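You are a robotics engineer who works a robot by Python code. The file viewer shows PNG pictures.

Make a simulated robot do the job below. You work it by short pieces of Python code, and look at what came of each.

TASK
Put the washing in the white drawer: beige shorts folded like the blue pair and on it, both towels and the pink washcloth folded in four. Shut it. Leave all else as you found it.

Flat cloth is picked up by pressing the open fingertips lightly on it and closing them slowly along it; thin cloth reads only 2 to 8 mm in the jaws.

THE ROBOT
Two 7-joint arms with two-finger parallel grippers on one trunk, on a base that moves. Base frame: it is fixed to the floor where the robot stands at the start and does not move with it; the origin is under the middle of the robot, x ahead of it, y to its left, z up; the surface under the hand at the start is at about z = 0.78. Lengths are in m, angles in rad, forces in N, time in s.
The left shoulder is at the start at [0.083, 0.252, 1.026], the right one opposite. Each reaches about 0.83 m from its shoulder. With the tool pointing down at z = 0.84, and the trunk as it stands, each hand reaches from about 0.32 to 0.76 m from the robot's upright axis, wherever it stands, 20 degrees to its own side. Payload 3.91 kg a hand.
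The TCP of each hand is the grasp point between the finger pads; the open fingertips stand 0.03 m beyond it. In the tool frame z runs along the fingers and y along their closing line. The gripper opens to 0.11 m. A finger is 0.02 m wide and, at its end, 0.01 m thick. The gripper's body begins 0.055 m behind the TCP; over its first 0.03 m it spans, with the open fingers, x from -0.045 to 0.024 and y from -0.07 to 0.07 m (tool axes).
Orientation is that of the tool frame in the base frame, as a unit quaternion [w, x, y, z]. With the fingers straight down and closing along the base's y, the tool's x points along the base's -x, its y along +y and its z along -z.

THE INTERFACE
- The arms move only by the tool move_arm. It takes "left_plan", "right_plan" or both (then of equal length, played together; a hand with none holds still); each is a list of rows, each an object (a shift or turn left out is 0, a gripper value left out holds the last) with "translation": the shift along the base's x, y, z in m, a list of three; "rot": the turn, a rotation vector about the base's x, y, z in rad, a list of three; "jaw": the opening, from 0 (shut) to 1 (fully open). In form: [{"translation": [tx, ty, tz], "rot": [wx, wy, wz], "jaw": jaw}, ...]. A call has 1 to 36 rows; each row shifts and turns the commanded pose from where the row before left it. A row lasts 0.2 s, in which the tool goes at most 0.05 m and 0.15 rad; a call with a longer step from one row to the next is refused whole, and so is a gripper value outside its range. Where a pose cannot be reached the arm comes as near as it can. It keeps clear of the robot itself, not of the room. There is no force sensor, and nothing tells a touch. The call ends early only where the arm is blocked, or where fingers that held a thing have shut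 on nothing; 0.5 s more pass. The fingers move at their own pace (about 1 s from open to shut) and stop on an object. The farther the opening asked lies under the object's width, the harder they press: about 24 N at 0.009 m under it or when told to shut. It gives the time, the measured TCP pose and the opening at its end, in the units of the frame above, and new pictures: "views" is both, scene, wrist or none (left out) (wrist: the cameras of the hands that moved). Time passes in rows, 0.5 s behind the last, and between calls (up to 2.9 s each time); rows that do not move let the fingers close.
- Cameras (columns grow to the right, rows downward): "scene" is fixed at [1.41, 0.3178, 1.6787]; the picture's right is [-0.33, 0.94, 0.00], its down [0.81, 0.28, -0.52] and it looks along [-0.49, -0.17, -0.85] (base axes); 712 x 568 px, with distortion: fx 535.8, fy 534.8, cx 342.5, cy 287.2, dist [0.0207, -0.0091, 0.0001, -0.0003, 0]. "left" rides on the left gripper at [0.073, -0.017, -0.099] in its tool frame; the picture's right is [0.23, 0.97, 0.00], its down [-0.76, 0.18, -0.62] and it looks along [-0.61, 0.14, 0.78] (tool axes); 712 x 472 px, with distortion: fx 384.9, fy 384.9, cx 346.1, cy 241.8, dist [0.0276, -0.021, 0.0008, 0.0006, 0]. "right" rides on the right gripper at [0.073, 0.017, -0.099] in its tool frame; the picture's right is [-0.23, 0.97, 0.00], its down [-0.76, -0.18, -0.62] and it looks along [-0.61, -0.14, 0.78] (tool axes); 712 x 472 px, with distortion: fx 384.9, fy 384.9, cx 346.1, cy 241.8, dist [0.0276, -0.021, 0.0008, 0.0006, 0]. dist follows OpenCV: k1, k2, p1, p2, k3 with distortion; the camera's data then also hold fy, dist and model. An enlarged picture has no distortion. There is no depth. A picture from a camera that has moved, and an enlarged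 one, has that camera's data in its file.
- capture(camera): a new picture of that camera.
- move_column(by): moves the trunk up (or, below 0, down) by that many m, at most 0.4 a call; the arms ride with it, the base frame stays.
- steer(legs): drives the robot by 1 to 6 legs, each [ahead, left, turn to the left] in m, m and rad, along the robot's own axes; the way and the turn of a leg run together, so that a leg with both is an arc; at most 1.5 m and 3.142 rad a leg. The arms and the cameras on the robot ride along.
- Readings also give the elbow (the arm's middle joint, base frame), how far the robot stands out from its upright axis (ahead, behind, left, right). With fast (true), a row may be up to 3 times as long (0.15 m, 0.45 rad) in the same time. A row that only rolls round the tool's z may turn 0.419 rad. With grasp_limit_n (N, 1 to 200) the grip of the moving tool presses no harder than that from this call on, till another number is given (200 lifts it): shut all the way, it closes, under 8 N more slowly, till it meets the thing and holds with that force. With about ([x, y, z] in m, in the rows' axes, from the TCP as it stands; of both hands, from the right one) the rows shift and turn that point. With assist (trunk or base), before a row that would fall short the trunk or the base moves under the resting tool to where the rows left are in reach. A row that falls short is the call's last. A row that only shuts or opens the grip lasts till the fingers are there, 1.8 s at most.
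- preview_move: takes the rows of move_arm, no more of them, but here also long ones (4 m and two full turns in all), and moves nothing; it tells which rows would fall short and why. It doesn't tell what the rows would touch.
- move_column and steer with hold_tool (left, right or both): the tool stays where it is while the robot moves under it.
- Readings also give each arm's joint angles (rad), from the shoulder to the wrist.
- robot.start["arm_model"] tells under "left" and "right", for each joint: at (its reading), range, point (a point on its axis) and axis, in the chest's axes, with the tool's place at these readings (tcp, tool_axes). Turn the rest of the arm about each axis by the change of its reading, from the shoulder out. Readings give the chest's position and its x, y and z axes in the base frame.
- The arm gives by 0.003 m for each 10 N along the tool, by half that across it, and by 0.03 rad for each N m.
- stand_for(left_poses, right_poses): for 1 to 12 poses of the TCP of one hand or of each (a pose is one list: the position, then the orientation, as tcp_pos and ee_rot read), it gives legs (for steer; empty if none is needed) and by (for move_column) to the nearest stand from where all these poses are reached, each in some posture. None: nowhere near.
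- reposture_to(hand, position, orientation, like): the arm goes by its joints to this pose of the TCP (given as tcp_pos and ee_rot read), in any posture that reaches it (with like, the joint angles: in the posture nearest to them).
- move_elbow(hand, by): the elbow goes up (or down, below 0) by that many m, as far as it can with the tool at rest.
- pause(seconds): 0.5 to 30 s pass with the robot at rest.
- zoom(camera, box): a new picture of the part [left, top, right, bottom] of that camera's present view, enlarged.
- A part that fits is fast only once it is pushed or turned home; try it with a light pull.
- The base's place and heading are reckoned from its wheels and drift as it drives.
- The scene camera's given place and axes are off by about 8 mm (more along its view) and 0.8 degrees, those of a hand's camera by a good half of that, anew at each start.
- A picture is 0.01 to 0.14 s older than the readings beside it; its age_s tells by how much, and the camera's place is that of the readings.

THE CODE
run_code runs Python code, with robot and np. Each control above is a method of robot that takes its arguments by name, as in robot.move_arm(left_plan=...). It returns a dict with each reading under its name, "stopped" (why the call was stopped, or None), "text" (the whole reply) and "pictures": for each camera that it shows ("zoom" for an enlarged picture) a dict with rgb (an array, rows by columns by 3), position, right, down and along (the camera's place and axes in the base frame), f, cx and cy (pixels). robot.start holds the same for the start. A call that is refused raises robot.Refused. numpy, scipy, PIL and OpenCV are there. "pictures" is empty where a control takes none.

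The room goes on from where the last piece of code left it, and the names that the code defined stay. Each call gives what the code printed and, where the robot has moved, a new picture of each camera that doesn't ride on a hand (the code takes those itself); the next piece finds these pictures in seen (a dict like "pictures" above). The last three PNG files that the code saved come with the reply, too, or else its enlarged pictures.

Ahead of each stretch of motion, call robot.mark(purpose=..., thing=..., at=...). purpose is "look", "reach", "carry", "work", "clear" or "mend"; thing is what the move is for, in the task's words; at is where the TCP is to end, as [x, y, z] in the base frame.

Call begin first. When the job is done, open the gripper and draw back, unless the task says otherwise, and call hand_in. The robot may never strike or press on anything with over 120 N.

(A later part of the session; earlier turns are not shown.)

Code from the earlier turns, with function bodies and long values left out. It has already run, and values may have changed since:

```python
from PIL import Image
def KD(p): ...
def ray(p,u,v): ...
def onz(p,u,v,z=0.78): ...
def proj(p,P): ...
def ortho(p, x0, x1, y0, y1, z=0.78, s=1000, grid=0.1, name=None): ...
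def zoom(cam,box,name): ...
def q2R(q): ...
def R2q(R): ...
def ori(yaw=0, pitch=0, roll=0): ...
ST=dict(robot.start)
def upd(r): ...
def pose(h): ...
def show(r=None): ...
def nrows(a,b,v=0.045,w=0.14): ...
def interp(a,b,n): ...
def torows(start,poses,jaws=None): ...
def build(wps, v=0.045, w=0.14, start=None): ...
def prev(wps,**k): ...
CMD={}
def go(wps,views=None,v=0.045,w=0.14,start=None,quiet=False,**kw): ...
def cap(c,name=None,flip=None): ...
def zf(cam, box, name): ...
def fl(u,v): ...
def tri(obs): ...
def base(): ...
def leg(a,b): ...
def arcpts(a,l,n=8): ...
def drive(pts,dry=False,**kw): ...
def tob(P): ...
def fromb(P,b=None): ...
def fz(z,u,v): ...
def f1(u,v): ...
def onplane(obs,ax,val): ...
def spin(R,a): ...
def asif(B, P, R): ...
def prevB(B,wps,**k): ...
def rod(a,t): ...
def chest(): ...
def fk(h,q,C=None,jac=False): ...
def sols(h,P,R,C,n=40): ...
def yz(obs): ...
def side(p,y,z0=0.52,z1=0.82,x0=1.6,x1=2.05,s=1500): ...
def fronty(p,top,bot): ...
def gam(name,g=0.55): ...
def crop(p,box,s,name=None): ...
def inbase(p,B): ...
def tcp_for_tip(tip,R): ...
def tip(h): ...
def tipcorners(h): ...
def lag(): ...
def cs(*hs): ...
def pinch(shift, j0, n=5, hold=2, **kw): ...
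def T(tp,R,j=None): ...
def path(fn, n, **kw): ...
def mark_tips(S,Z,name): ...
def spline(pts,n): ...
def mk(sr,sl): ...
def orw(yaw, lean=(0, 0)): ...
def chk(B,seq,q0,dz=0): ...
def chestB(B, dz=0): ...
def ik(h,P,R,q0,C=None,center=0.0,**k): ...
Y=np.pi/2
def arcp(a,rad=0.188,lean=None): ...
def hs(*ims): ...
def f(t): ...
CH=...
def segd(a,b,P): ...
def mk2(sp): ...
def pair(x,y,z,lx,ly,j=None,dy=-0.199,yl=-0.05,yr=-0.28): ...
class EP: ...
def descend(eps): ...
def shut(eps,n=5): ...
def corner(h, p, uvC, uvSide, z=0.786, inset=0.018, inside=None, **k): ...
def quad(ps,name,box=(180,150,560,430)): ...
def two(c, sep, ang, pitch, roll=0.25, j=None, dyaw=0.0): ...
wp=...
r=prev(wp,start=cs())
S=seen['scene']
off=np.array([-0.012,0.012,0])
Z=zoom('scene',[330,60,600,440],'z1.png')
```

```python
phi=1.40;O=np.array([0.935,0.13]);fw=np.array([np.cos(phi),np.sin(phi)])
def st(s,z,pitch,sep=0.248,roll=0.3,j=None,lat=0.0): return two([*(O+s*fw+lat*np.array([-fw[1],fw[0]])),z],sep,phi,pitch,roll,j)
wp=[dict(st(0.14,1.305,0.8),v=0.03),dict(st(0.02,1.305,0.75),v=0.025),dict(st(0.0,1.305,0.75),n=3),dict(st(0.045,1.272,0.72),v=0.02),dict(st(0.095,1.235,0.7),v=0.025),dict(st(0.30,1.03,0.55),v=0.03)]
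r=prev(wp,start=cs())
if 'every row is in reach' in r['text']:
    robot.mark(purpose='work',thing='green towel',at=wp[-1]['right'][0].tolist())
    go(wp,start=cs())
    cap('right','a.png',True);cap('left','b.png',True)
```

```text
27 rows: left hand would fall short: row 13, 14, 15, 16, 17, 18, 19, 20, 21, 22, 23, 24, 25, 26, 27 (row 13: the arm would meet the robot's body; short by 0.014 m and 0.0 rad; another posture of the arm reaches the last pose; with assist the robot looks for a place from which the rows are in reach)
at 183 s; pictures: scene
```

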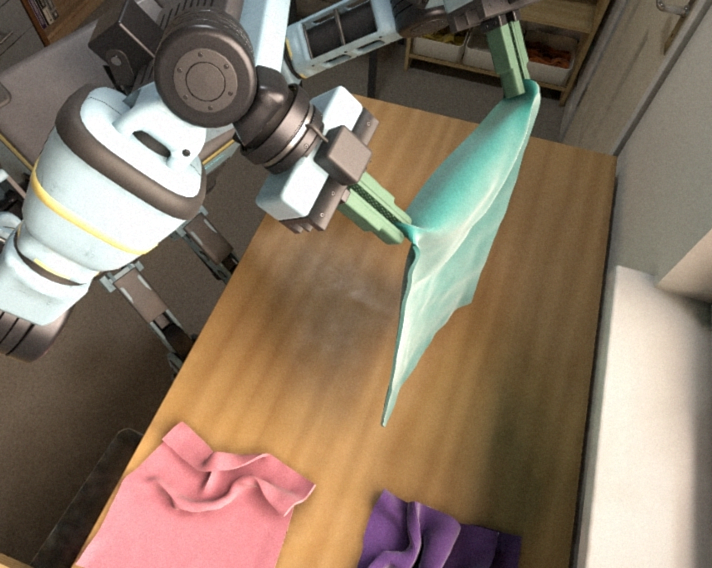

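```python
O=np.array([0.945,0.175])
wp=[dict(st(0.10,1.305,0.75),v=0.03),dict(st(0.01,1.305,0.65),v=0.02),dict(st(0.0,1.305,0.65),n=3),dict(st(0.045,1.272,0.65),v=0.02),dict(st(0.095,1.235,0.65),v=0.025),dict(st(0.29,1.035,0.6),v=0.03)]
r=prev(wp,start=cs())
if 'every row is in reach' in r['text']:
    robot.mark(purpose='work',thing='green towel',at=wp[-1]['right'][0].tolist())
    go(wp,start=cs())
    cap('right','a.png',True);cap('left','b.png',True)
```

```text
26 rows: every row is in reach
left [0.862  0.4641 1.0612] z [ 0.39  0.49 -0.78] y [-0.91  0.33 -0.25] w 0.0044 elbow [0.574, 0.1959, 1.0752] q [2.244, 0.637, -1.164, 1.3, -1.822, 1.386, -2.449]
right [1.118  0.4203 1.0615] z [-0.21  0.59 -0.78] y [-0.97 -0.01  0.25] w 0.0068 elbow [1.2223, 0.0251, 1.1088] q [2.342, 0.051, -1.257, 0.691, -1.688, 1.248, -2.745]
t 188.9 base [0.8658, -0.2807, 1.246] out [0.78, 0.32, 0.51, 0.32] chest [0.8844, -0.224, 1.0495] [-0.301, 0.214]
at 190 s; pictures: scene, a.png, b.png
```

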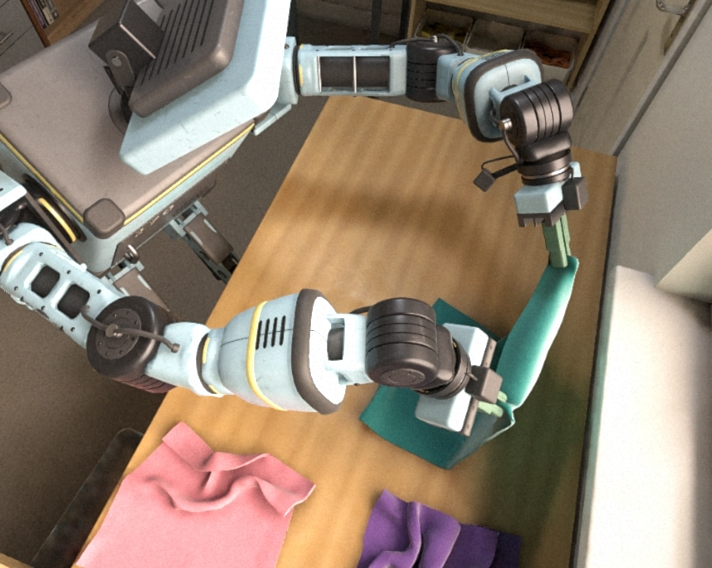

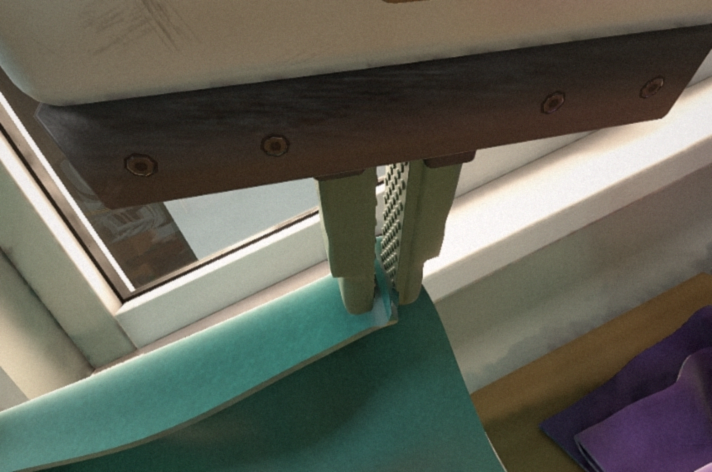

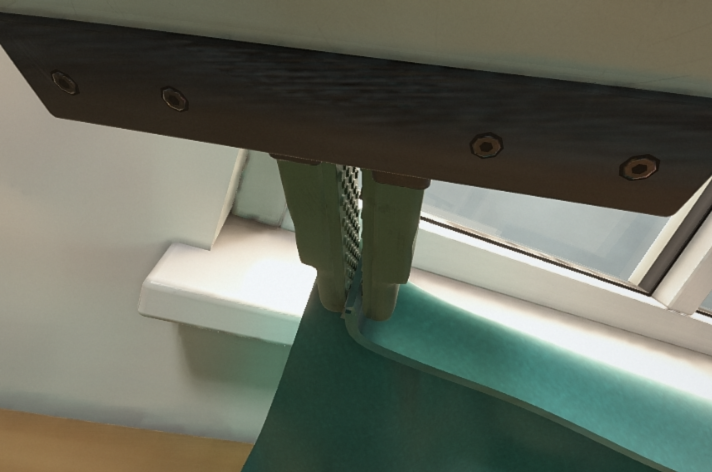

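```python
S=seen['scene']
Z=zoom('scene',[340,240,600,490],'z1.png')
def sc(u,v,z=0.785,p=None): return (onz(S if p is None else p,u,v,z)+off)
cR=sc(360,421);cL=sc(440,298);print(cR,cL,np.linalg.norm(cR-cL),sc(449,469),sc(500,345))
lf=np.array([-fw[1],fw[0]])
for c in (cR,cL,sc(449,469)): print(((c[:2]-O)@fw).round(3),((c[:2]-O)@lf).round(3))
```

```text
[1.12451382 0.26500169 0.785     ] [0.8441483  0.33433029 0.785     ] 0.28881011472533447 [1.15137889 0.42532622 0.785     ] [0.90494658 0.4619011  0.785     ]
0.119 -0.162
0.14 0.126
0.282 -0.161
at 191 s; pictures: z1.png
```

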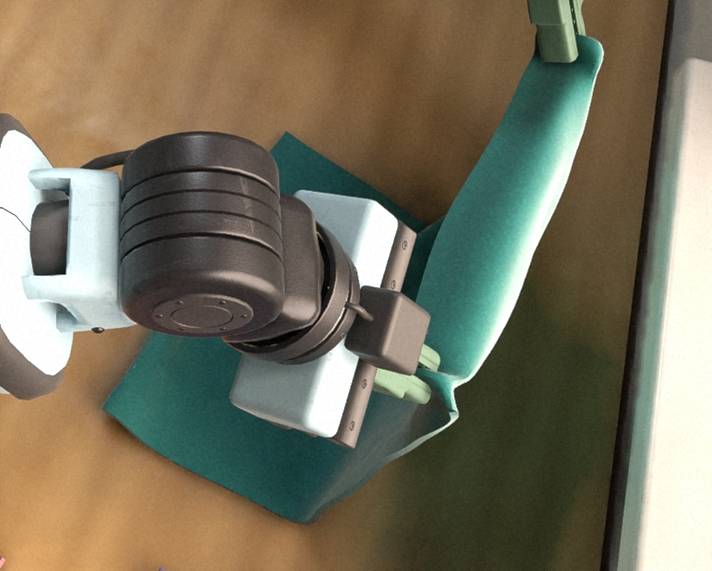

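```python
sp=spline([[0.29,1.035,0.6,0],[0.32,0.987,0.72,-0.01],[0.285,0.955,0.6,-0.016],[0.225,0.915,0.4,-0.018],[0.18,0.865,0.22,-0.018],[0.162,0.835,0.12,-0.018]],0)
wp=path(lambda t:st(*sp(t)[:3],lat=sp(t)[3],roll=0.3),15)
r=prev(wp,start=cs())
if 'every row is in reach' in r['text']:
    robot.mark(purpose='work',thing='green towel',at=wp[-1]['right'][0].tolist())
    go(wp,start=cs())
    H1=cap('right','a.png',True);H1l=cap('left','b.png',True)
```

```text
15 rows: every row is in reach
left [0.8596 0.3488 0.8654] z [ 0.31  0.07 -0.95] y [-0.93  0.2  -0.3 ] w 0.0044 elbow [0.5372, 0.183, 0.994] q [1.937, 0.754, -1.243, 1.611, -1.653, 1.433, -2.192]
right [1.1167 0.3051 0.8668] z [-0.28  0.17 -0.95] y [-0.95  0.12  0.3 ] w 0.0068 elbow [1.3021, -0.004, 1.012] q [2.047, 0.311, -1.36, 1.197, -1.58, 1.403, -2.454]
t 194.2 base [0.8658, -0.2806, 1.246] out [0.68, 0.32, 0.54, 0.4] chest [0.8844, -0.2237, 1.052] [-0.301, 0.214]
at 194 s; pictures: scene, a.png, b.png
```

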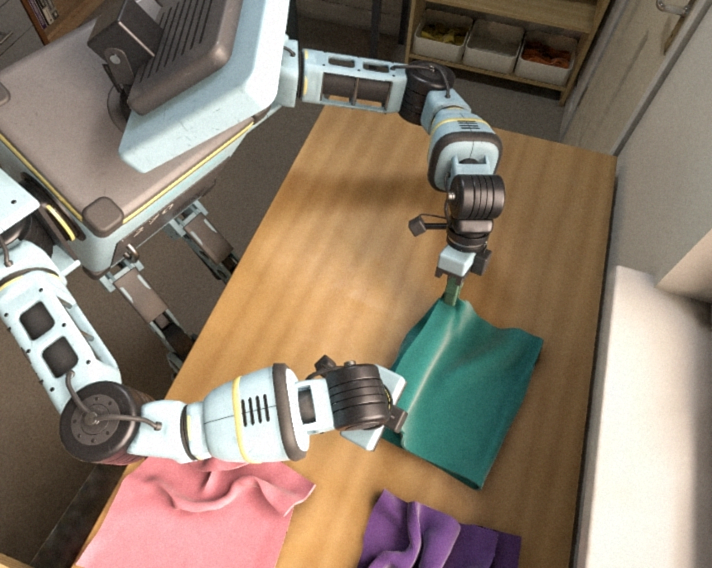

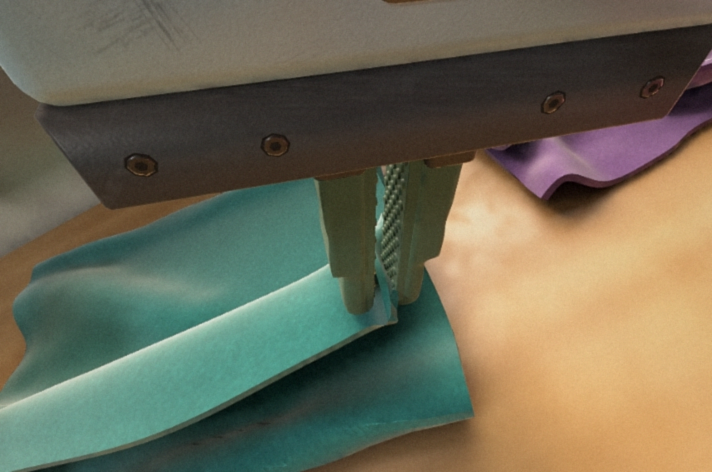

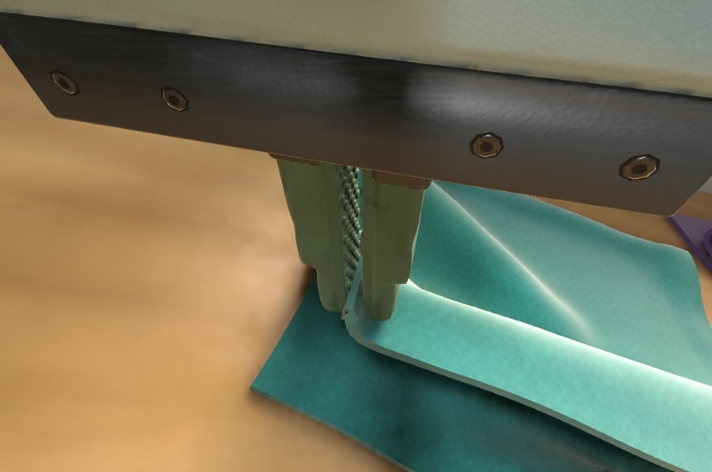

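```python
cR=onz(H1,*fl(473,414),0.787);cL=onz(H1l,*fl(251,387),0.786);print(cR,cL,np.linalg.norm(cR-cL),tip('right'),tip('left'))
print(onz(H1,*fl(440,300),0.786),onz(H1l,*fl(300,310),0.786))
u=(cR-cL)[:2];Wd=np.linalg.norm(u);u/=Wd;f2=np.array([-u[1],u[0]]);ph2=np.arctan2(f2[1],f2[0]);mid=(cR+cL)[:2]/2
print(ph2)
c=mid+0.016*f2
wp=[dict(two([*(c+0.003*f2),0.81],0.25,ph2,0.1,0.3),v=0.014),dict(two([*c,0.795],0.25,ph2,0.08,0.3),v=0.01)]
robot.mark(purpose='work',thing='green towel',at=wp[-1]['right'][0].tolist())
go(wp,start=cs())
a1=cap('right');a2=cap('left');quad([a2,a1],'a.png',box=(150,150,560,470))
```

```text
[1.12204706 0.26677606 0.787     ] [0.83704135 0.32486138 0.786     ] 0.2908662206165396 [1.1083037  0.31012697 0.83844102] [0.8690469  0.35082504 0.83699832]
[1.13568521 0.31938199 0.786     ] [0.8519262  0.36390002 0.786     ]
1.3697457105636808
left [0.8525 0.334  0.8259] z [ 0.31  0.02 -0.95] y [-0.93  0.22 -0.3 ] w 0.0044 elbow [0.528, 0.1762, 0.9771] q [1.866, 0.778, -1.258, 1.639, -1.655, 1.393, -2.22]
right [1.1089 0.282  0.8268] z [-0.28  0.14 -0.95] y [-0.94  0.16  0.31] w 0.0068 elbow [1.312, -0.014, 0.9901] q [1.979, 0.351, -1.386, 1.302, -1.607, 1.363, -2.365]
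t 195.7 base [0.8658, -0.2806, 1.246] out [0.66, 0.32, 0.54, 0.41] chest [0.8844, -0.2239, 1.0521] [-0.301, 0.214]
at 196 s; pictures: scene, a.png
```

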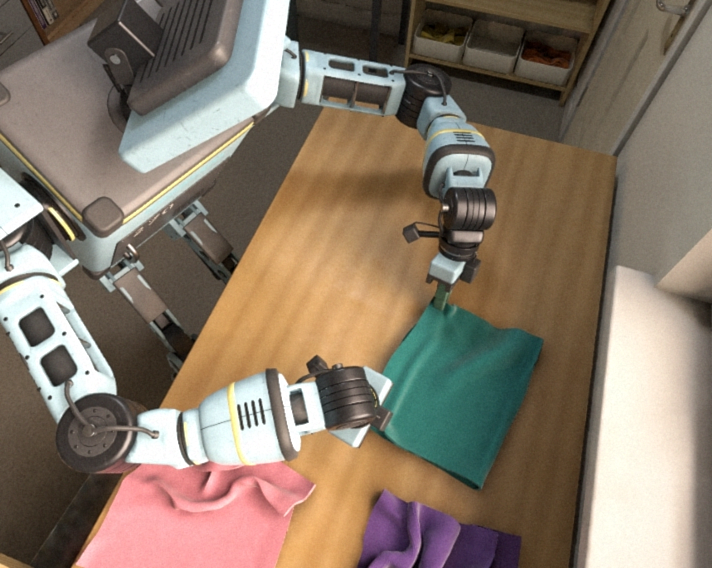

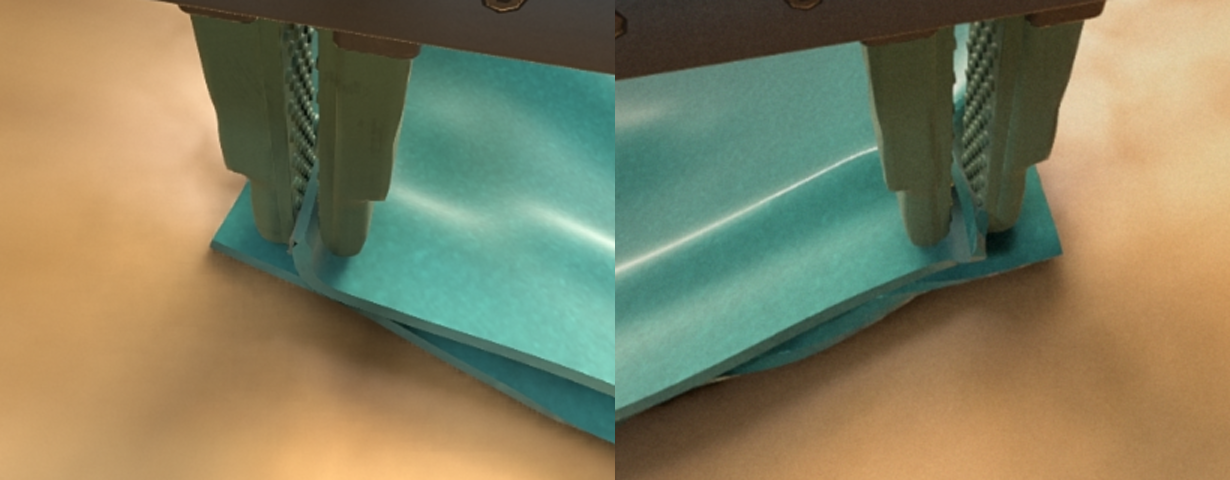

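```python
wp=[dict(two([*c,0.799],0.265,ph2,0.08,0.25,j=0.2),n=1),dict(two([*c,0.802],0.285,ph2,0.08,0.2,j=0.4),n=2),dict(two([*(c-0.01*f2),0.88],0.27,ph2,0.15,0.1),v=0.04)]
robot.mark(purpose='clear',thing='green towel',at=wp[-1]['right'][0].tolist())
go(wp,start=cs())
H2=cap('right','a.png',True);H2l=cap('left','b.png',True)
S=robot.capture(camera='scene')['pictures']['scene']
a_=ortho(H2l,0.78,1.22,0.22,0.6,z=0.79,s=1300,grid=0.05);b_=ortho(H2,0.78,1.22,0.22,0.6,z=0.79,s=1300,grid=0.05);c_=ortho(S,0.78,1.22,0.22,0.6,z=0.79,s=1300,grid=0.05)
Image.fromarray(hs(a_,b_,c_)).save('o.png')
```

```text
left [0.8434 0.3234 0.9108] z [ 0.13  0.13 -0.98] y [-0.97  0.21 -0.1 ] w 0.0444 elbow [0.5401, 0.1871, 1.0279] q [2.084, 0.749, -1.295, 1.723, -1.676, 1.642, -2.07]
right [1.1136 0.2677 0.9112] z [-0.06  0.17 -0.98] y [-0.98  0.18  0.1 ] w 0.0438 elbow [1.31, -0.008, 1.053] q [2.19, 0.34, -1.44, 1.408, -1.632, 1.545, -2.21]
t 197.2 base [0.8658, -0.2807, 1.246] out [0.64, 0.32, 0.53, 0.41] chest [0.8844, -0.2237, 1.05] [-0.301, 0.214]
at 197 s; pictures: scene, a.png, b.png, o.png
```

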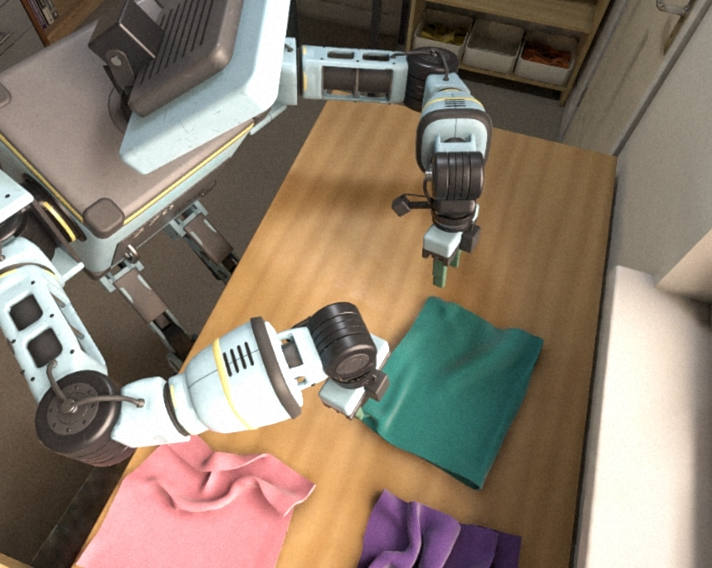

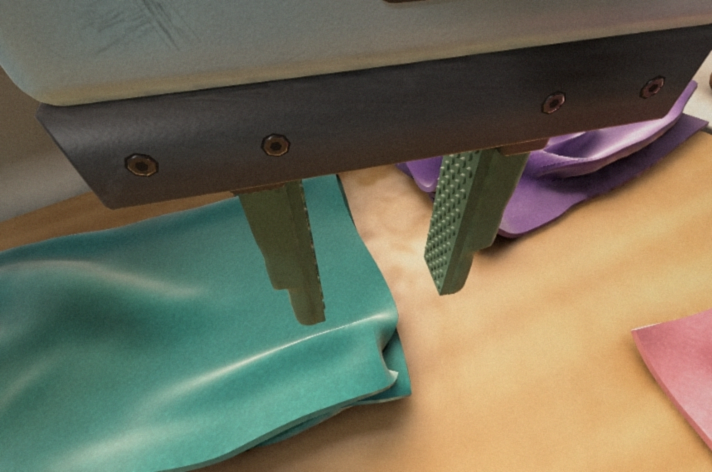

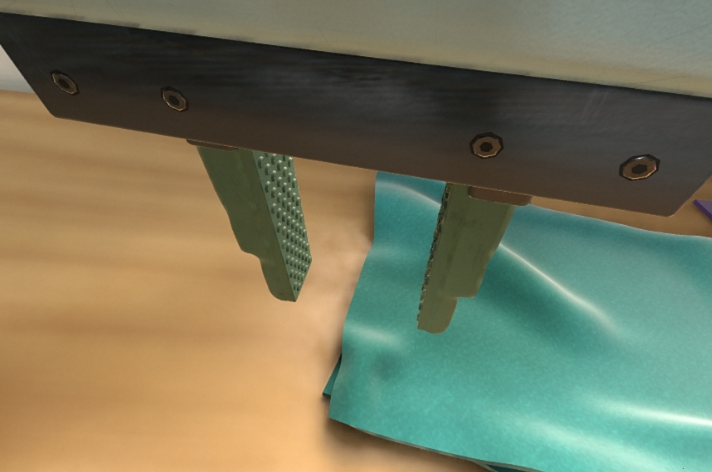

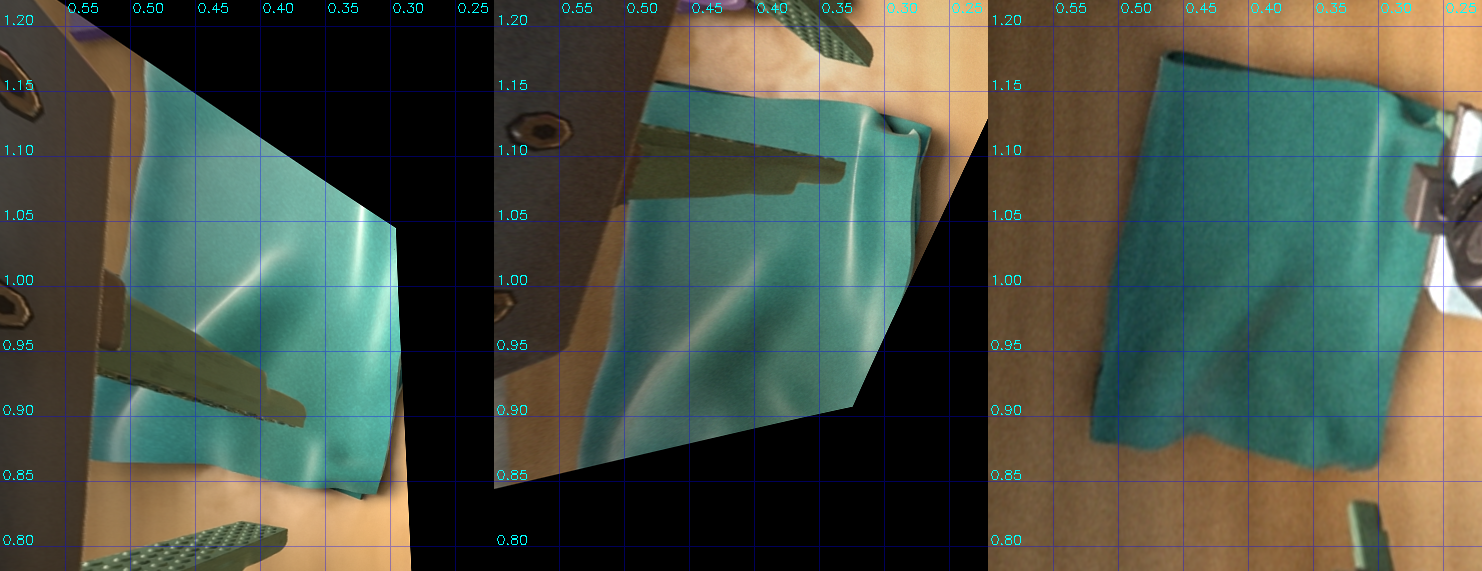

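```python
robot.mark(purpose='reach',thing='green towel',at=[0.985,0.30,0.82])
r=drive([[0.862,-0.25,1.05]])
m0=np.array([0.981,0.288]);m1=np.array([1.013,0.500]);ph=np.arctan2(*(m1-m0)[::-1]);fm=(m1-m0)/np.linalg.norm(m1-m0)
def mids(z,j=None,sr_=0.028,sl_=0.188,pr=0.35,pl=0.15,dzl=-0.0035):
    return dict(right=T([*(m0+sr_*fm),z],ori(ph,pr),j),left=T([*(m0+sl_*fm),z+dzl],ori(ph,pl),j))
wp=[mids(0.86,0.64)]
r=prev(wp+[mids(0.788)])
if 'every row is in reach' in r['text']:
    go(wp)
    H3=cap('right','a.png',True);H3l=cap('left','b.png',True)
```

```text
left [0.9574 0.3468 0.9114] z [ 0.15  0.1  -0.98] y [-0.91  0.39 -0.1 ] w 0.0444 elbow [0.6339, 0.272, 1.0279] q [2.084, 0.749, -1.295, 1.721, -1.676, 1.642, -2.073]
right [1.2109 0.2403 0.9115] z [-0.03  0.18 -0.98] y [-0.93  0.36  0.1 ] w 0.0438 elbow [1.3511, -0.0679, 1.0529] q [2.189, 0.339, -1.44, 1.405, -1.63, 1.545, -2.211]
t 198.4 base [0.8593, -0.2558, 1.053] out [0.64, 0.32, 0.53, 0.4] chest [0.8916, -0.1983, 1.0502] [-0.3, 0.214]
8 rows: every row is in reach
left [1.0087 0.4698 0.8859] z [ 0.03  0.15 -0.99] y [-0.99  0.15 -0.01] w 0.0704 elbow [0.751, 0.2679, 1.036] q [2.129, 0.398, -1.377, 0.955, -1.813, 1.611, -2.238]
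right [0.9842 0.3067 0.8872] z [ 0.05  0.34 -0.94] y [-0.99  0.15 -0.  ] w 0.0708 elbow [1.1861, 0.018, 1.0539] q [2.201, -0.225, -1.541, 1.147, -1.836, 1.422, -2.119]
t 200.6 base [0.8593, -0.2557, 1.051] out [0.74, 0.32, 0.43, 0.32] chest [0.8918, -0.1978, 1.0501] [-0.3, 0.214]
at 201 s; pictures: scene, a.png, b.png
```

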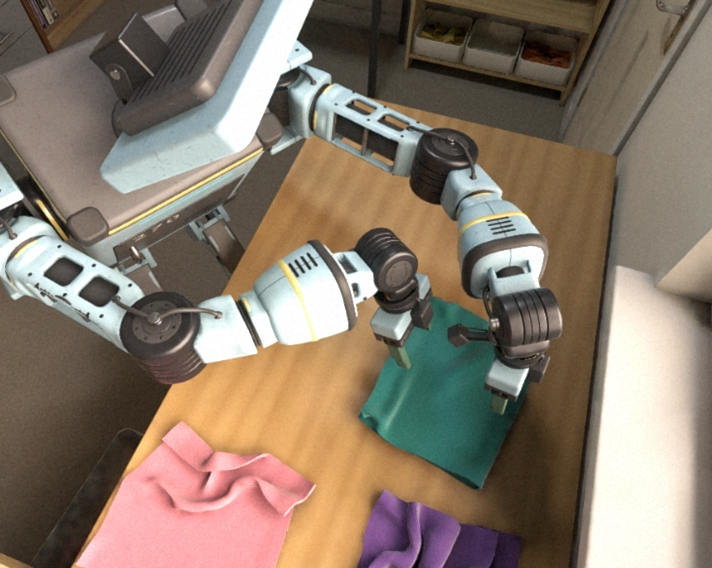

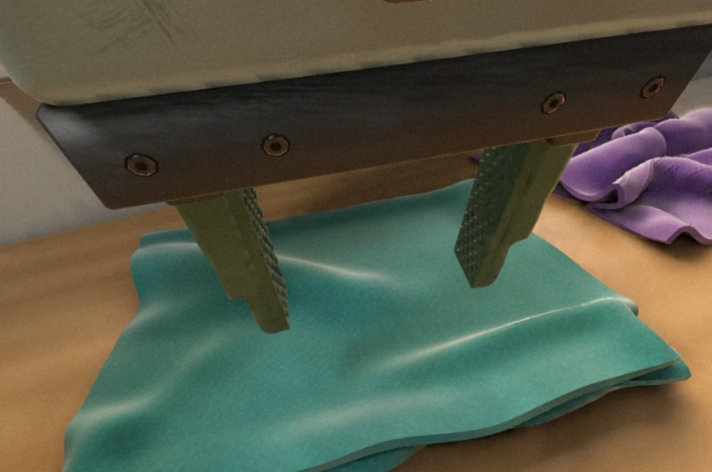

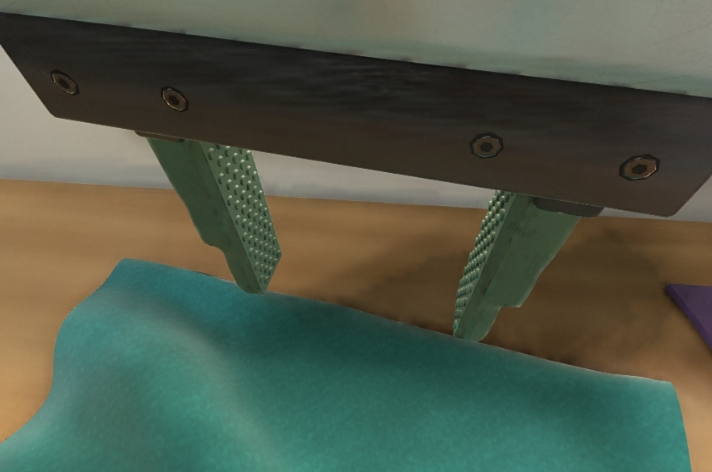

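```python
fL=onz(H3l,*fl(124,259),0.793);fR=onz(H3l,*fl(673,382),0.793);nR=onz(H3,*fl(690,377),0.786);sideL=onz(H3,*fl(65,440),0.793)
print(fL,fR,(fL+fR)/2,nR,sideL,onz(H3,*fl(430,437),0.795))
m1=((fL+fR)/2)[:2];d0=(nR-cR)[:2];m0=np.array([0.981,0.288])+d0;print(m0,m1)
ph=np.arctan2(*(m1-m0)[::-1]);fm=(m1-m0)/np.linalg.norm(m1-m0)
go([dict(mids(0.803),v=0.02),dict(mids(0.7885),v=0.0075)],start=cs(),quiet=True);print(lag())
a1=cap('right');a2=cap('left');quad([a2,a1],'a.png',box=(150,150,560,470))
```

```text
[0.86178836 0.52864329 0.793     ] [1.16310572 0.47963763 0.793     ] [1.01244704 0.50414046 0.793     ] [1.12755902 0.26717765 0.786     ] [0.84930043 0.35111871 0.793     ] [0.99815688 0.28632744 0.795     ]
[0.98651196 0.28840159] [1.01244704 0.50414046]
{'right': [0.9, 0.7, 3.8], 'left': [0.8, -0.0, 3.4]}
at 202 s; pictures: scene, a.png
```

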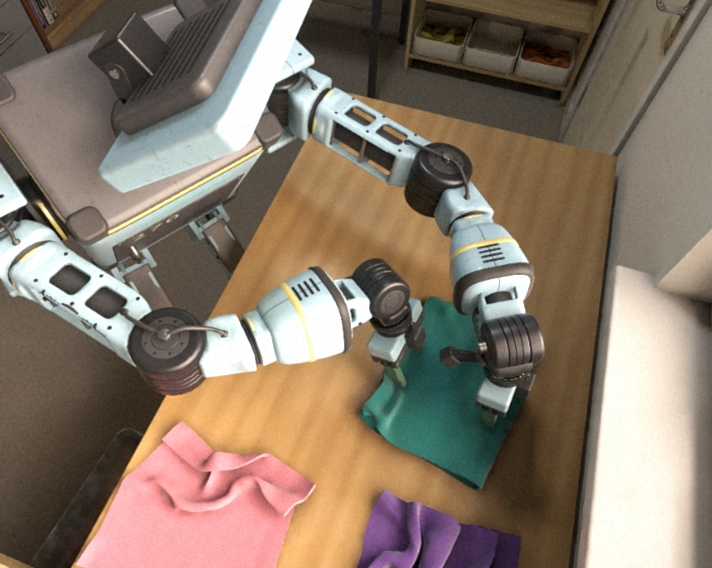

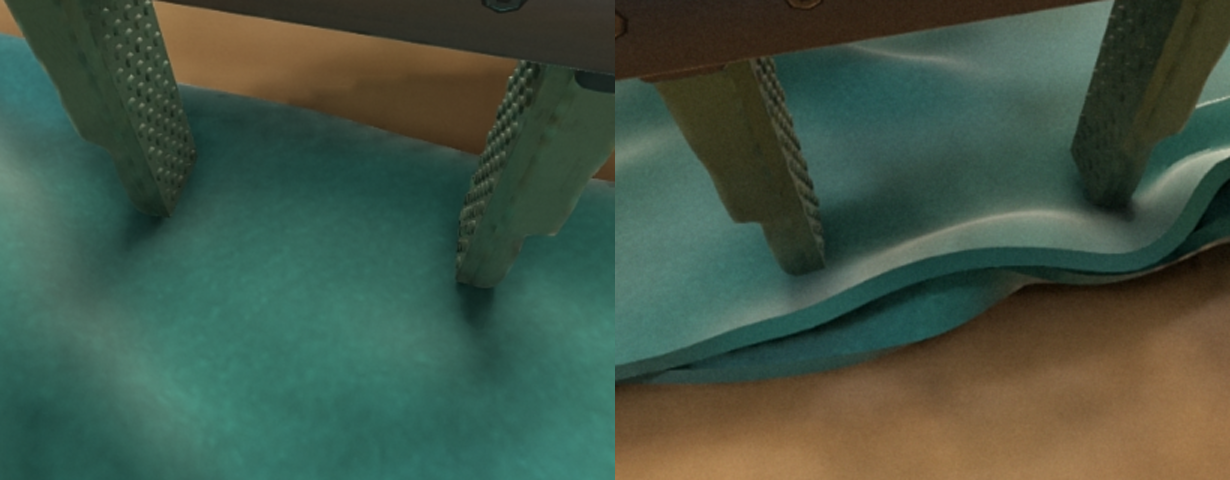

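```python
robot.mark(purpose='work',thing='green towel',at=CMD['right'][0].tolist())
pinch({'right':[0,0,0.001],'left':[0,0,0.001]},{'right':0.64,'left':0.64},n=7,hold=1)
a1=cap('right');a2=cap('left');quad([a2,a1],'a.png',box=(150,150,560,470))
```

```text
{'right': 0.011, 'left': 0.0144} {'right': [0.5, 0.5, 2.9], 'left': [0.2, 0.1, 2.4]} None
at 205 s; pictures: scene, a.png
```

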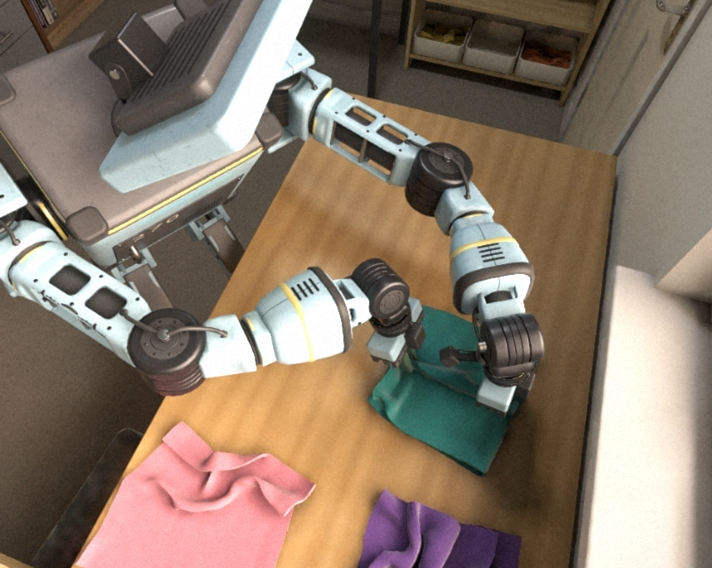

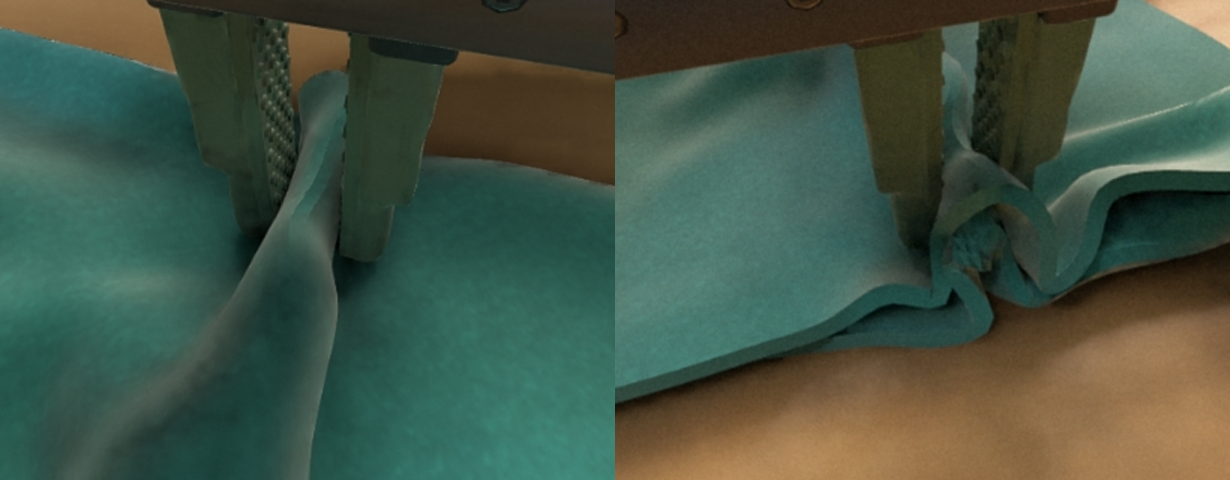

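```python
def shifted(d,dp):
    return {h:(t[0]+np.array(dp),t[1]) for h,t in d.items() if h in('left','right')}
b0=mids(0.79)
wp=[dict(shifted(b0,[0,0,0.05]),v=0.017),dict(shifted(b0,[0,-0.005,0.13]),v=0.027),dict(shifted(b0,[-0.01,-0.07,0.19]),v=0.035)]
r=prev(wp,start=cs())
if 'every row is in reach' in r['text']:
    robot.mark(purpose='work',thing='green towel',at=wp[-1]['right'][0].tolist())
    go(wp,start=cs())
    cap('right','a.png',True);cap('left','b.png',True);zoom('scene',[320,260,560,480],'z1.png')
```

```text
9 rows: every row is in reach
left [0.9983 0.4009 1.0054] z [ 0.02  0.15 -0.99] y [-0.99  0.12 -0.  ] w 0.0138 elbow [0.7198, 0.268, 1.099] q [2.335, 0.482, -1.381, 1.246, -1.644, 1.819, -1.991]
right [0.979  0.2368 1.0065] z [ 0.04  0.34 -0.94] y [-0.99  0.12  0.  ] w 0.0102 elbow [1.2192, -0.0001, 1.12] q [2.393, -0.11, -1.381, 1.424, -1.679, 1.621, -2.002]
t 208.2 base [0.8593, -0.2557, 1.051] out [0.68, 0.32, 0.46, 0.31] chest [0.8918, -0.1976, 1.0494] [-0.3, 0.214]
at 210 s; pictures: scene, a.png, b.png, z1.png
```

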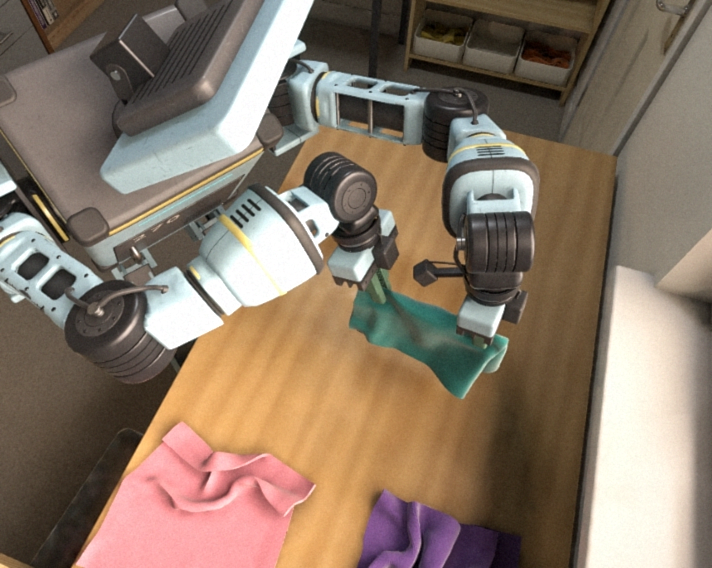

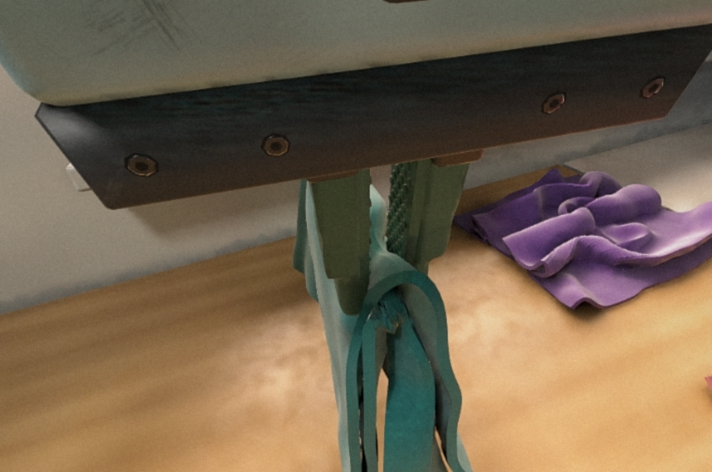

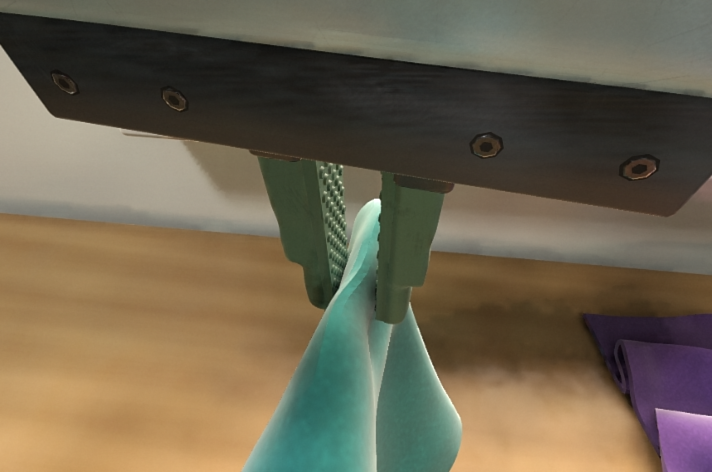

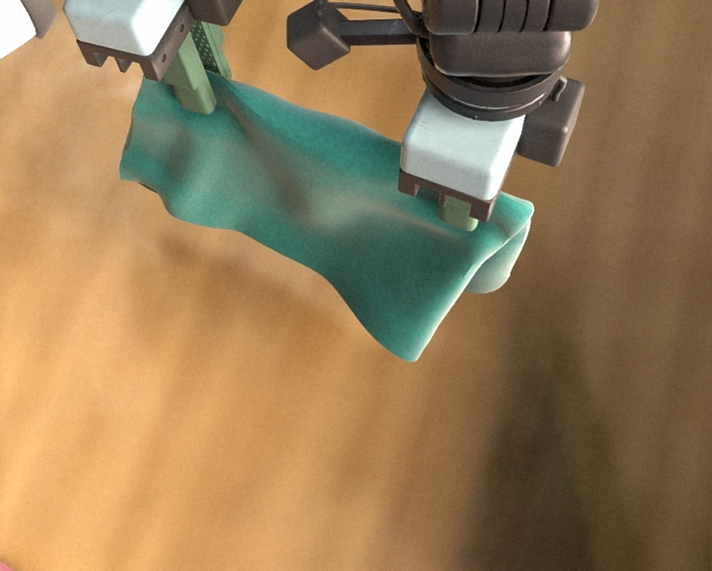

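```python
def dpair(x,y,z,lx,j=None,sep=0.16,pl=0.15,pr=0.35,yl=0.0,yr=-0.1): return dict(left=T([x,y,z],orw(Y+yl,(lx,pl)),j),right=T([x,y-sep,z],orw(Y+yr,(lx,pr)),j))
seqd=[(1.68,-0.16,0.92,-0.15),(1.64,-0.15,0.80,-0.4),(1.59,-0.15,0.69,-0.55),(1.69,-0.15,0.59,-0.5),(1.72,-0.15,0.62,-0.4)]
def simd(B,dz,seqd,**k):
    q={h:ST[h+'_joint angles'] for h in('left','right')};s=f'{B} {dz}\n'
    for a_ in seqd:
        w_=dpair(*a_,**k)
        ql,el,pl=ik('left',*w_['left'][:2],q['left'],chestB(B,dz));qr,er,pr=ik('right',*w_['right'][:2],q['right'],chestB(B,dz));q={'left':ql,'right':qr}
        s+=f'  L e={el:.3f} q={ql.round(2)} | R e={er:.3f} q={qr.round(2)} el={pr[3].round(2)} chair={min(segd(pr[1],pr[3],CH),segd(pr[3],pr[5],CH)):.3f}\n'
    print(s)
for B,dz in (([1.35,-0.755,0.6],-0.075),([1.36,-0.755,0.68],-0.075),([1.36,-0.755,0.68],-0.13),([1.33,-0.75,0.58],-0.13)): simd(B,dz,seqd)
```

```text
[1.35, -0.755, 0.6] -0.075
  L e=0.000 q=[ 2.6   0.62 -1.6   1.27 -1.49  1.99 -1.54] | R e=0.000 q=[ 2.39 -0.13 -1.2   1.22 -1.55  1.57 -2.63] el=[ 1.8  -0.67  1.01] chair=0.132
  L e=0.000 q=[ 2.43  0.66 -1.73  1.35 -1.54  1.97 -1.51] | R e=0.000 q=[ 2.1  -0.11 -1.26  1.3  -1.56  1.37 -2.65] el=[ 1.81 -0.67  0.91] chair=0.120
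  L e=0.000 q=[ 2.26  0.71 -1.83  1.43 -1.61  1.89 -1.46] | R e=0.000 q=[ 1.86 -0.12 -1.35  1.29 -1.61  1.19 -2.73] el=[ 1.79 -0.68  0.83] chair=0.128
  L e=0.000 q=[ 2.06  0.3  -1.85  0.76 -1.66  1.7  -1.69] | R e=0.019 q=[ 1.81 -0.05 -1.45  1.08 -1.57  1.08 -2.98] el=[ 1.8  -0.7   0.82] chair=0.106
  L e=0.000 q=[ 2.12  0.3  -1.81  0.77 -1.65  1.67 -1.68] | R e=0.010 q=[ 1.9  -0.04 -1.46  1.08 -1.57  1.12 -2.98] el=[ 1.81 -0.7   0.84] chair=0.101

[1.36, -0.755, 0.68] -0.075
  L e=0.000 q=[ 2.57  0.51 -1.56  1.2  -1.52  1.99 -1.58] | R e=0.000 q=[ 2.38 -0.02 -1.2   1.36 -1.55  1.58 -2.53] el=[ 1.83 -0.66  1.01] chair=0.120
  L e=0.000 q=[ 2.4   0.54 -1.69  1.28 -1.57  1.98 -1.55] | R e=0.000 q=[ 2.09  0.   -1.26  1.43 -1.58  1.36 -2.55] el=[ 1.84 -0.66  0.91] chair=0.109
  L e=0.000 q=[ 2.24  0.6  -1.79  1.36 -1.63  1.91 -1.5 ] | R e=0.000 q=[ 1.85 -0.02 -1.34  1.42 -1.65  1.17 -2.62] el=[ 1.81 -0.67  0.83] chair=0.116
  L e=0.000 q=[ 2.04  0.16 -1.83  0.61 -1.7   1.7  -1.77] | R e=0.003 q=[ 1.79  0.05 -1.42  1.15 -1.57  1.08 -2.98] el=[ 1.82 -0.69  0.81] chair=0.098
  L e=0.000 q=[ 2.1   0.15 -1.79  0.62 -1.68  1.68 -1.76] | R e=0.000 q=[ 1.87  0.08 -1.42  1.19 -1.61  1.12 -2.93] el=[ 1.84 -0.69  0.83] chair=0.089

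[1.36, -0.755, 0.68] -0.13
  L e=0.000 q=[ 2.81  0.47 -1.72  1.13 -1.36  1.99 -1.63] | R e=0.000 q=[ 2.52 -0.06 -1.12  1.28 -1.51  1.67 -2.53] el=[ 1.82 -0.65  0.98] chair=0.126
  L e=0.000 q=[ 2.65  0.53 -1.85  1.29 -1.4   1.97 -1.56] | R e=0.000 q=[ 2.22 -0.02 -1.18  1.43 -1.54  1.44 -2.5 ] el=[ 1.84 -0.65  0.88] chair=0.113
  L e=0.000 q=[ 2.5   0.61 -1.95  1.44 -1.46  1.9  -1.48] | R e=0.000 q=[ 1.97 -0.02 -1.28  1.49 -1.63  1.25 -2.53] el=[ 1.83 -0.66  0.8 ] chair=0.114
  L e=0.000 q=[ 2.26  0.25 -1.96  0.87 -1.52  1.73 -1.65] | R e=0.000 q=[ 1.86  0.08 -1.31  1.28 -1.63  1.19 -2.87] el=[ 1.84 -0.69  0.76] chair=0.089
  L e=0.000 q=[ 2.31  0.24 -1.92  0.84 -1.51  1.71 -1.67] | R e=0.000 q=[ 1.94  0.1  -1.31  1.31 -1.66  1.25 -2.83] el=[ 1.85 -0.69  0.79] chair=0.082

[1.33, -0.75, 0.58] -0.13
  L e=0.000 q=[ 2.84  0.55 -1.77  1.15 -1.34  1.99 -1.6 ] | R e=0.000 q=[ 2.54 -0.16 -1.12  1.1  -1.5   1.66 -2.69] el=[ 1.78 -0.66  0.98] chair=0.149
  L e=0.000 q=[ 2.68  0.62 -1.89  1.31 -1.38  1.97 -1.53] | R e=0.000 q=[ 2.23 -0.12 -1.17  1.27 -1.51  1.46 -2.66] el=[ 1.8  -0.67  0.89] chair=0.132
  L e=0.000 q=[ 2.53  0.69 -2.    1.46 -1.44  1.89 -1.45] | R e=0.000 q=[ 1.98 -0.12 -1.27  1.34 -1.57  1.28 -2.68] el=[ 1.79 -0.67  0.8 ] chair=0.133
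  L e=0.000 q=[ 2.28  0.34 -2.    0.89 -1.48  1.72 -1.62] | R e=0.010 q=[ 1.9  -0.04 -1.34  1.12 -1.57  1.21 -2.98] el=[ 1.79 -0.7   0.77] chair=0.110
  L e=0.000 q=[ 2.33  0.33 -1.96  0.87 -1.48  1.69 -1.64] | R e=0.003 q=[ 2.   -0.03 -1.35  1.11 -1.57  1.24 -2.98] el=[ 1.8  -0.69  0.8 ] chair=0.106
at 210 s; pictures: none, as the robot has not moved
```

```python
FP=np.array([[x,y,0.765] for x in np.arange(1.51,2.2,0.01) for y in(-0.498,-0.516)]);SW=np.array([[1.54,y,0.735] for y in np.arange(-0.5,-0.05,0.01)]+[[x,-0.065,z] for x in np.arange(1.3,2.2,0.01) for z in(0.757,0.778)])
def clear(pts): return min(segd(pts[3],pts[5],FP),segd(pts[3],pts[5],SW))
def simd(B,dz,seqd,q=None,**k):
    q=q or {h:ST[h+'_joint angles'] for h in('left','right')};s=f'{B} {dz}\n'
    for a_ in seqd:
        w_=dpair(*a_,**k)
        ql,el,pl=ik('left',*w_['left'][:2],q['left'],chestB(B,dz));qr,er,pr=ik('right',*w_['right'][:2],q['right'],chestB(B,dz));q={'left':ql,'right':qr}
        s+=f'  L e={el:.3f} j4={ql[3]:.2f} j6={ql[5]:.2f} cl={clear(pl):.3f}| R e={er:.3f} q={qr.round(2)} el={pr[3].round(2)} cl={clear(pr):.3f} chair={min(segd(pr[1],pr[3],CH),segd(pr[3],pr[5],CH)):.3f}\n'
    print(s)
seqd=[(1.68,-0.15,0.92,-0.1),(1.64,-0.135,0.80,-0.35),(1.59,-0.135,0.69,-0.5),(1.64,-0.135,0.665,-0.4),(1.69,-0.135,0.598,-0.2),(1.72,-0.135,0.62,-0.15)]
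for B,dz in (([1.35,-0.75,0.6],0.013),([1.36,-0.745,0.65],0.013),([1.35,-0.75,0.62],-0.03)): simd(B,dz,seqd,yr=-0.2,pr=0.3)
pl_=fk('right',[2.047,-0.241,-1.859,1.047,-2.267,1.162,-2.295],chestB([1.3354,-0.7491,0.58],-0.074))[2];print('shorts case',clear(pl_))
```

```text
[1.35, -0.75, 0.6] 0.013
  L e=0.000 j4=1.35 j6=1.89 cl=0.318| R e=0.000 q=[ 2.21 -0.14 -1.35  1.2  -1.61  1.47 -2.56] el=[ 1.79 -0.66  1.06] cl=0.324 chair=0.168
  L e=0.000 j4=1.28 j6=1.87 cl=0.248| R e=0.000 q=[ 1.94 -0.17 -1.39  1.12 -1.6   1.28 -2.68] el=[ 1.77 -0.66  0.98] cl=0.220 chair=0.151
  L e=0.000 j4=1.24 j6=1.78 cl=0.145| R e=0.000 q=[ 1.71 -0.24 -1.44  0.98 -1.61  1.13 -2.83] el=[ 1.74 -0.66  0.91] cl=0.123 chair=0.175
  L e=0.000 j4=1.06 j6=1.67 cl=0.134| R e=0.000 q=[ 1.72 -0.23 -1.47  0.88 -1.64  1.11 -2.91] el=[ 1.74 -0.66  0.91] cl=0.114 chair=0.172
  L e=0.000 j4=0.86 j6=1.38 cl=0.108| R e=0.000 q=[ 1.7  -0.29 -1.62  0.67 -1.7   0.98 -2.98] el=[ 1.72 -0.65  0.9 ] cl=0.080 chair=0.193
  L e=0.000 j4=0.80 j6=1.38 cl=0.118| R e=0.000 q=[ 1.75 -0.25 -1.62  0.71 -1.71  1.01 -2.96] el=[ 1.74 -0.66  0.91] cl=0.099 chair=0.180

[1.36, -0.745, 0.65] 0.013
  L e=0.000 j4=1.34 j6=1.88 cl=0.320| R e=0.000 q=[ 2.21 -0.06 -1.35  1.32 -1.62  1.48 -2.48] el=[ 1.81 -0.66  1.06] cl=0.322 chair=0.157
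  L e=0.000 j4=1.27 j6=1.87 cl=0.248| R e=0.000 q=[ 1.94 -0.09 -1.4   1.24 -1.62  1.27 -2.59] el=[ 1.8  -0.65  0.97] cl=0.218 chair=0.137
  L e=0.000 j4=1.23 j6=1.79 cl=0.145| R e=0.000 q=[ 1.7  -0.14 -1.46  1.12 -1.64  1.1  -2.73] el=[ 1.77 -0.66  0.9 ] cl=0.121 chair=0.157
  L e=0.000 j4=1.05 j6=1.67 cl=0.134| R e=0.000 q=[ 1.72 -0.12 -1.48  1.04 -1.67  1.09 -2.8 ] el=[ 1.77 -0.66  0.9 ] cl=0.112 chair=0.150
  L e=0.000 j4=0.84 j6=1.39 cl=0.108| R e=0.000 q=[ 1.68 -0.16 -1.59  0.87 -1.81  1.   -2.84] el=[ 1.76 -0.65  0.89] cl=0.076 chair=0.164
  L e=0.000 j4=0.78 j6=1.38 cl=0.118| R e=0.000 q=[ 1.74 -0.13 -1.59  0.91 -1.81  1.03 -2.83] el=[ 1.77 -0.66  0.91] cl=0.096 chair=0.152

[1.35, -0.75, 0.62] -0.03
  L e=0.000 j4=1.31 j6=1.96 cl=0.297| R e=0.000 q=[ 2.31 -0.13 -1.29  1.22 -1.58  1.55 -2.53] el=[ 1.79 -0.66  1.04] cl=0.305 chair=0.155
  L e=0.000 j4=1.31 j6=1.95 cl=0.248| R e=0.000 q=[ 2.04 -0.14 -1.34  1.2  -1.59  1.35 -2.6 ] el=[ 1.79 -0.65  0.95] cl=0.205 chair=0.143
  L e=0.000 j4=1.32 j6=1.87 cl=0.145| R e=0.000 q=[ 1.8  -0.17 -1.41  1.14 -1.62  1.17 -2.7 ] el=[ 1.76 -0.66  0.88] cl=0.110 chair=0.157
  L e=0.000 j4=1.16 j6=1.75 cl=0.134| R e=0.000 q=[ 1.82 -0.15 -1.44  1.07 -1.66  1.17 -2.77] el=[ 1.77 -0.66  0.88] cl=0.102 chair=0.149
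  L e=0.000 j4=1.01 j6=1.47 cl=0.108| R e=0.000 q=[ 1.78 -0.17 -1.55  0.94 -1.8   1.08 -2.81] el=[ 1.76 -0.66  0.87] cl=0.066 chair=0.157
  L e=0.000 j4=0.94 j6=1.47 cl=0.118| R e=0.000 q=[ 1.84 -0.14 -1.54  0.95 -1.8   1.11 -2.81] el=[ 1.77 -0.66  0.88] cl=0.086 chair=0.147

shorts case 0.06525098399229463
at 210 s; pictures: none, as the robot has not moved
```

```python
P_=[[0.87,-0.55,0.95],[1.03,-0.735,0.8],[1.36,-0.76,0.62]]
drive(P_,dry=True)
robot.mark(purpose='carry',thing='green towel',at=[1.68,-0.36,1.006])
r=drive(P_)
E1=cap('right','a.png',True);E1l=cap('left','b.png',True)
```

```text
[[0.86, -0.26, 1.05], [0.86, -0.3, 1.03], [0.87, -0.35, 1.02], [0.87, -0.4, 1.0], [0.87, -0.45, 0.98], [0.87, -0.5, 0.97], [0.87, -0.55, 0.95]]
[[0.87, -0.55, 0.95], [0.9, -0.58, 0.92], [0.93, -0.61, 0.9], [0.95, -0.64, 0.88], [0.98, -0.67, 0.85], [1.01, -0.7, 0.82], [1.03, -0.74, 0.8]]
[[1.03, -0.74, 0.8], [1.09, -0.74, 0.77], [1.14, -0.74, 0.74], [1.2, -0.74, 0.71], [1.25, -0.75, 0.68], [1.31, -0.75, 0.65], [1.36, -0.76, 0.62]]
left [ 1.7521 -0.2135  1.0055] z [ 0.07  0.13 -0.99] y [-0.85  0.52  0.  ] w 0.0092 elbow [1.4438, -0.2189, 1.099] q [2.337, 0.48, -1.384, 1.244, -1.648, 1.82, -1.99]
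right [ 1.6655 -0.3548  1.0069] z [ 0.18  0.29 -0.94] y [-0.85  0.52  0.  ] w 0.01 elbow [1.7851, -0.6701, 1.1211] q [2.395, -0.112, -1.381, 1.422, -1.677, 1.623, -2.002]
t 216.7 base [1.3533, -0.7491, 0.622] out [0.68, 0.32, 0.45, 0.31] chest [1.4058, -0.7136, 1.0491] [-0.3, 0.215]
at 218 s; pictures: scene, a.png, b.png
```

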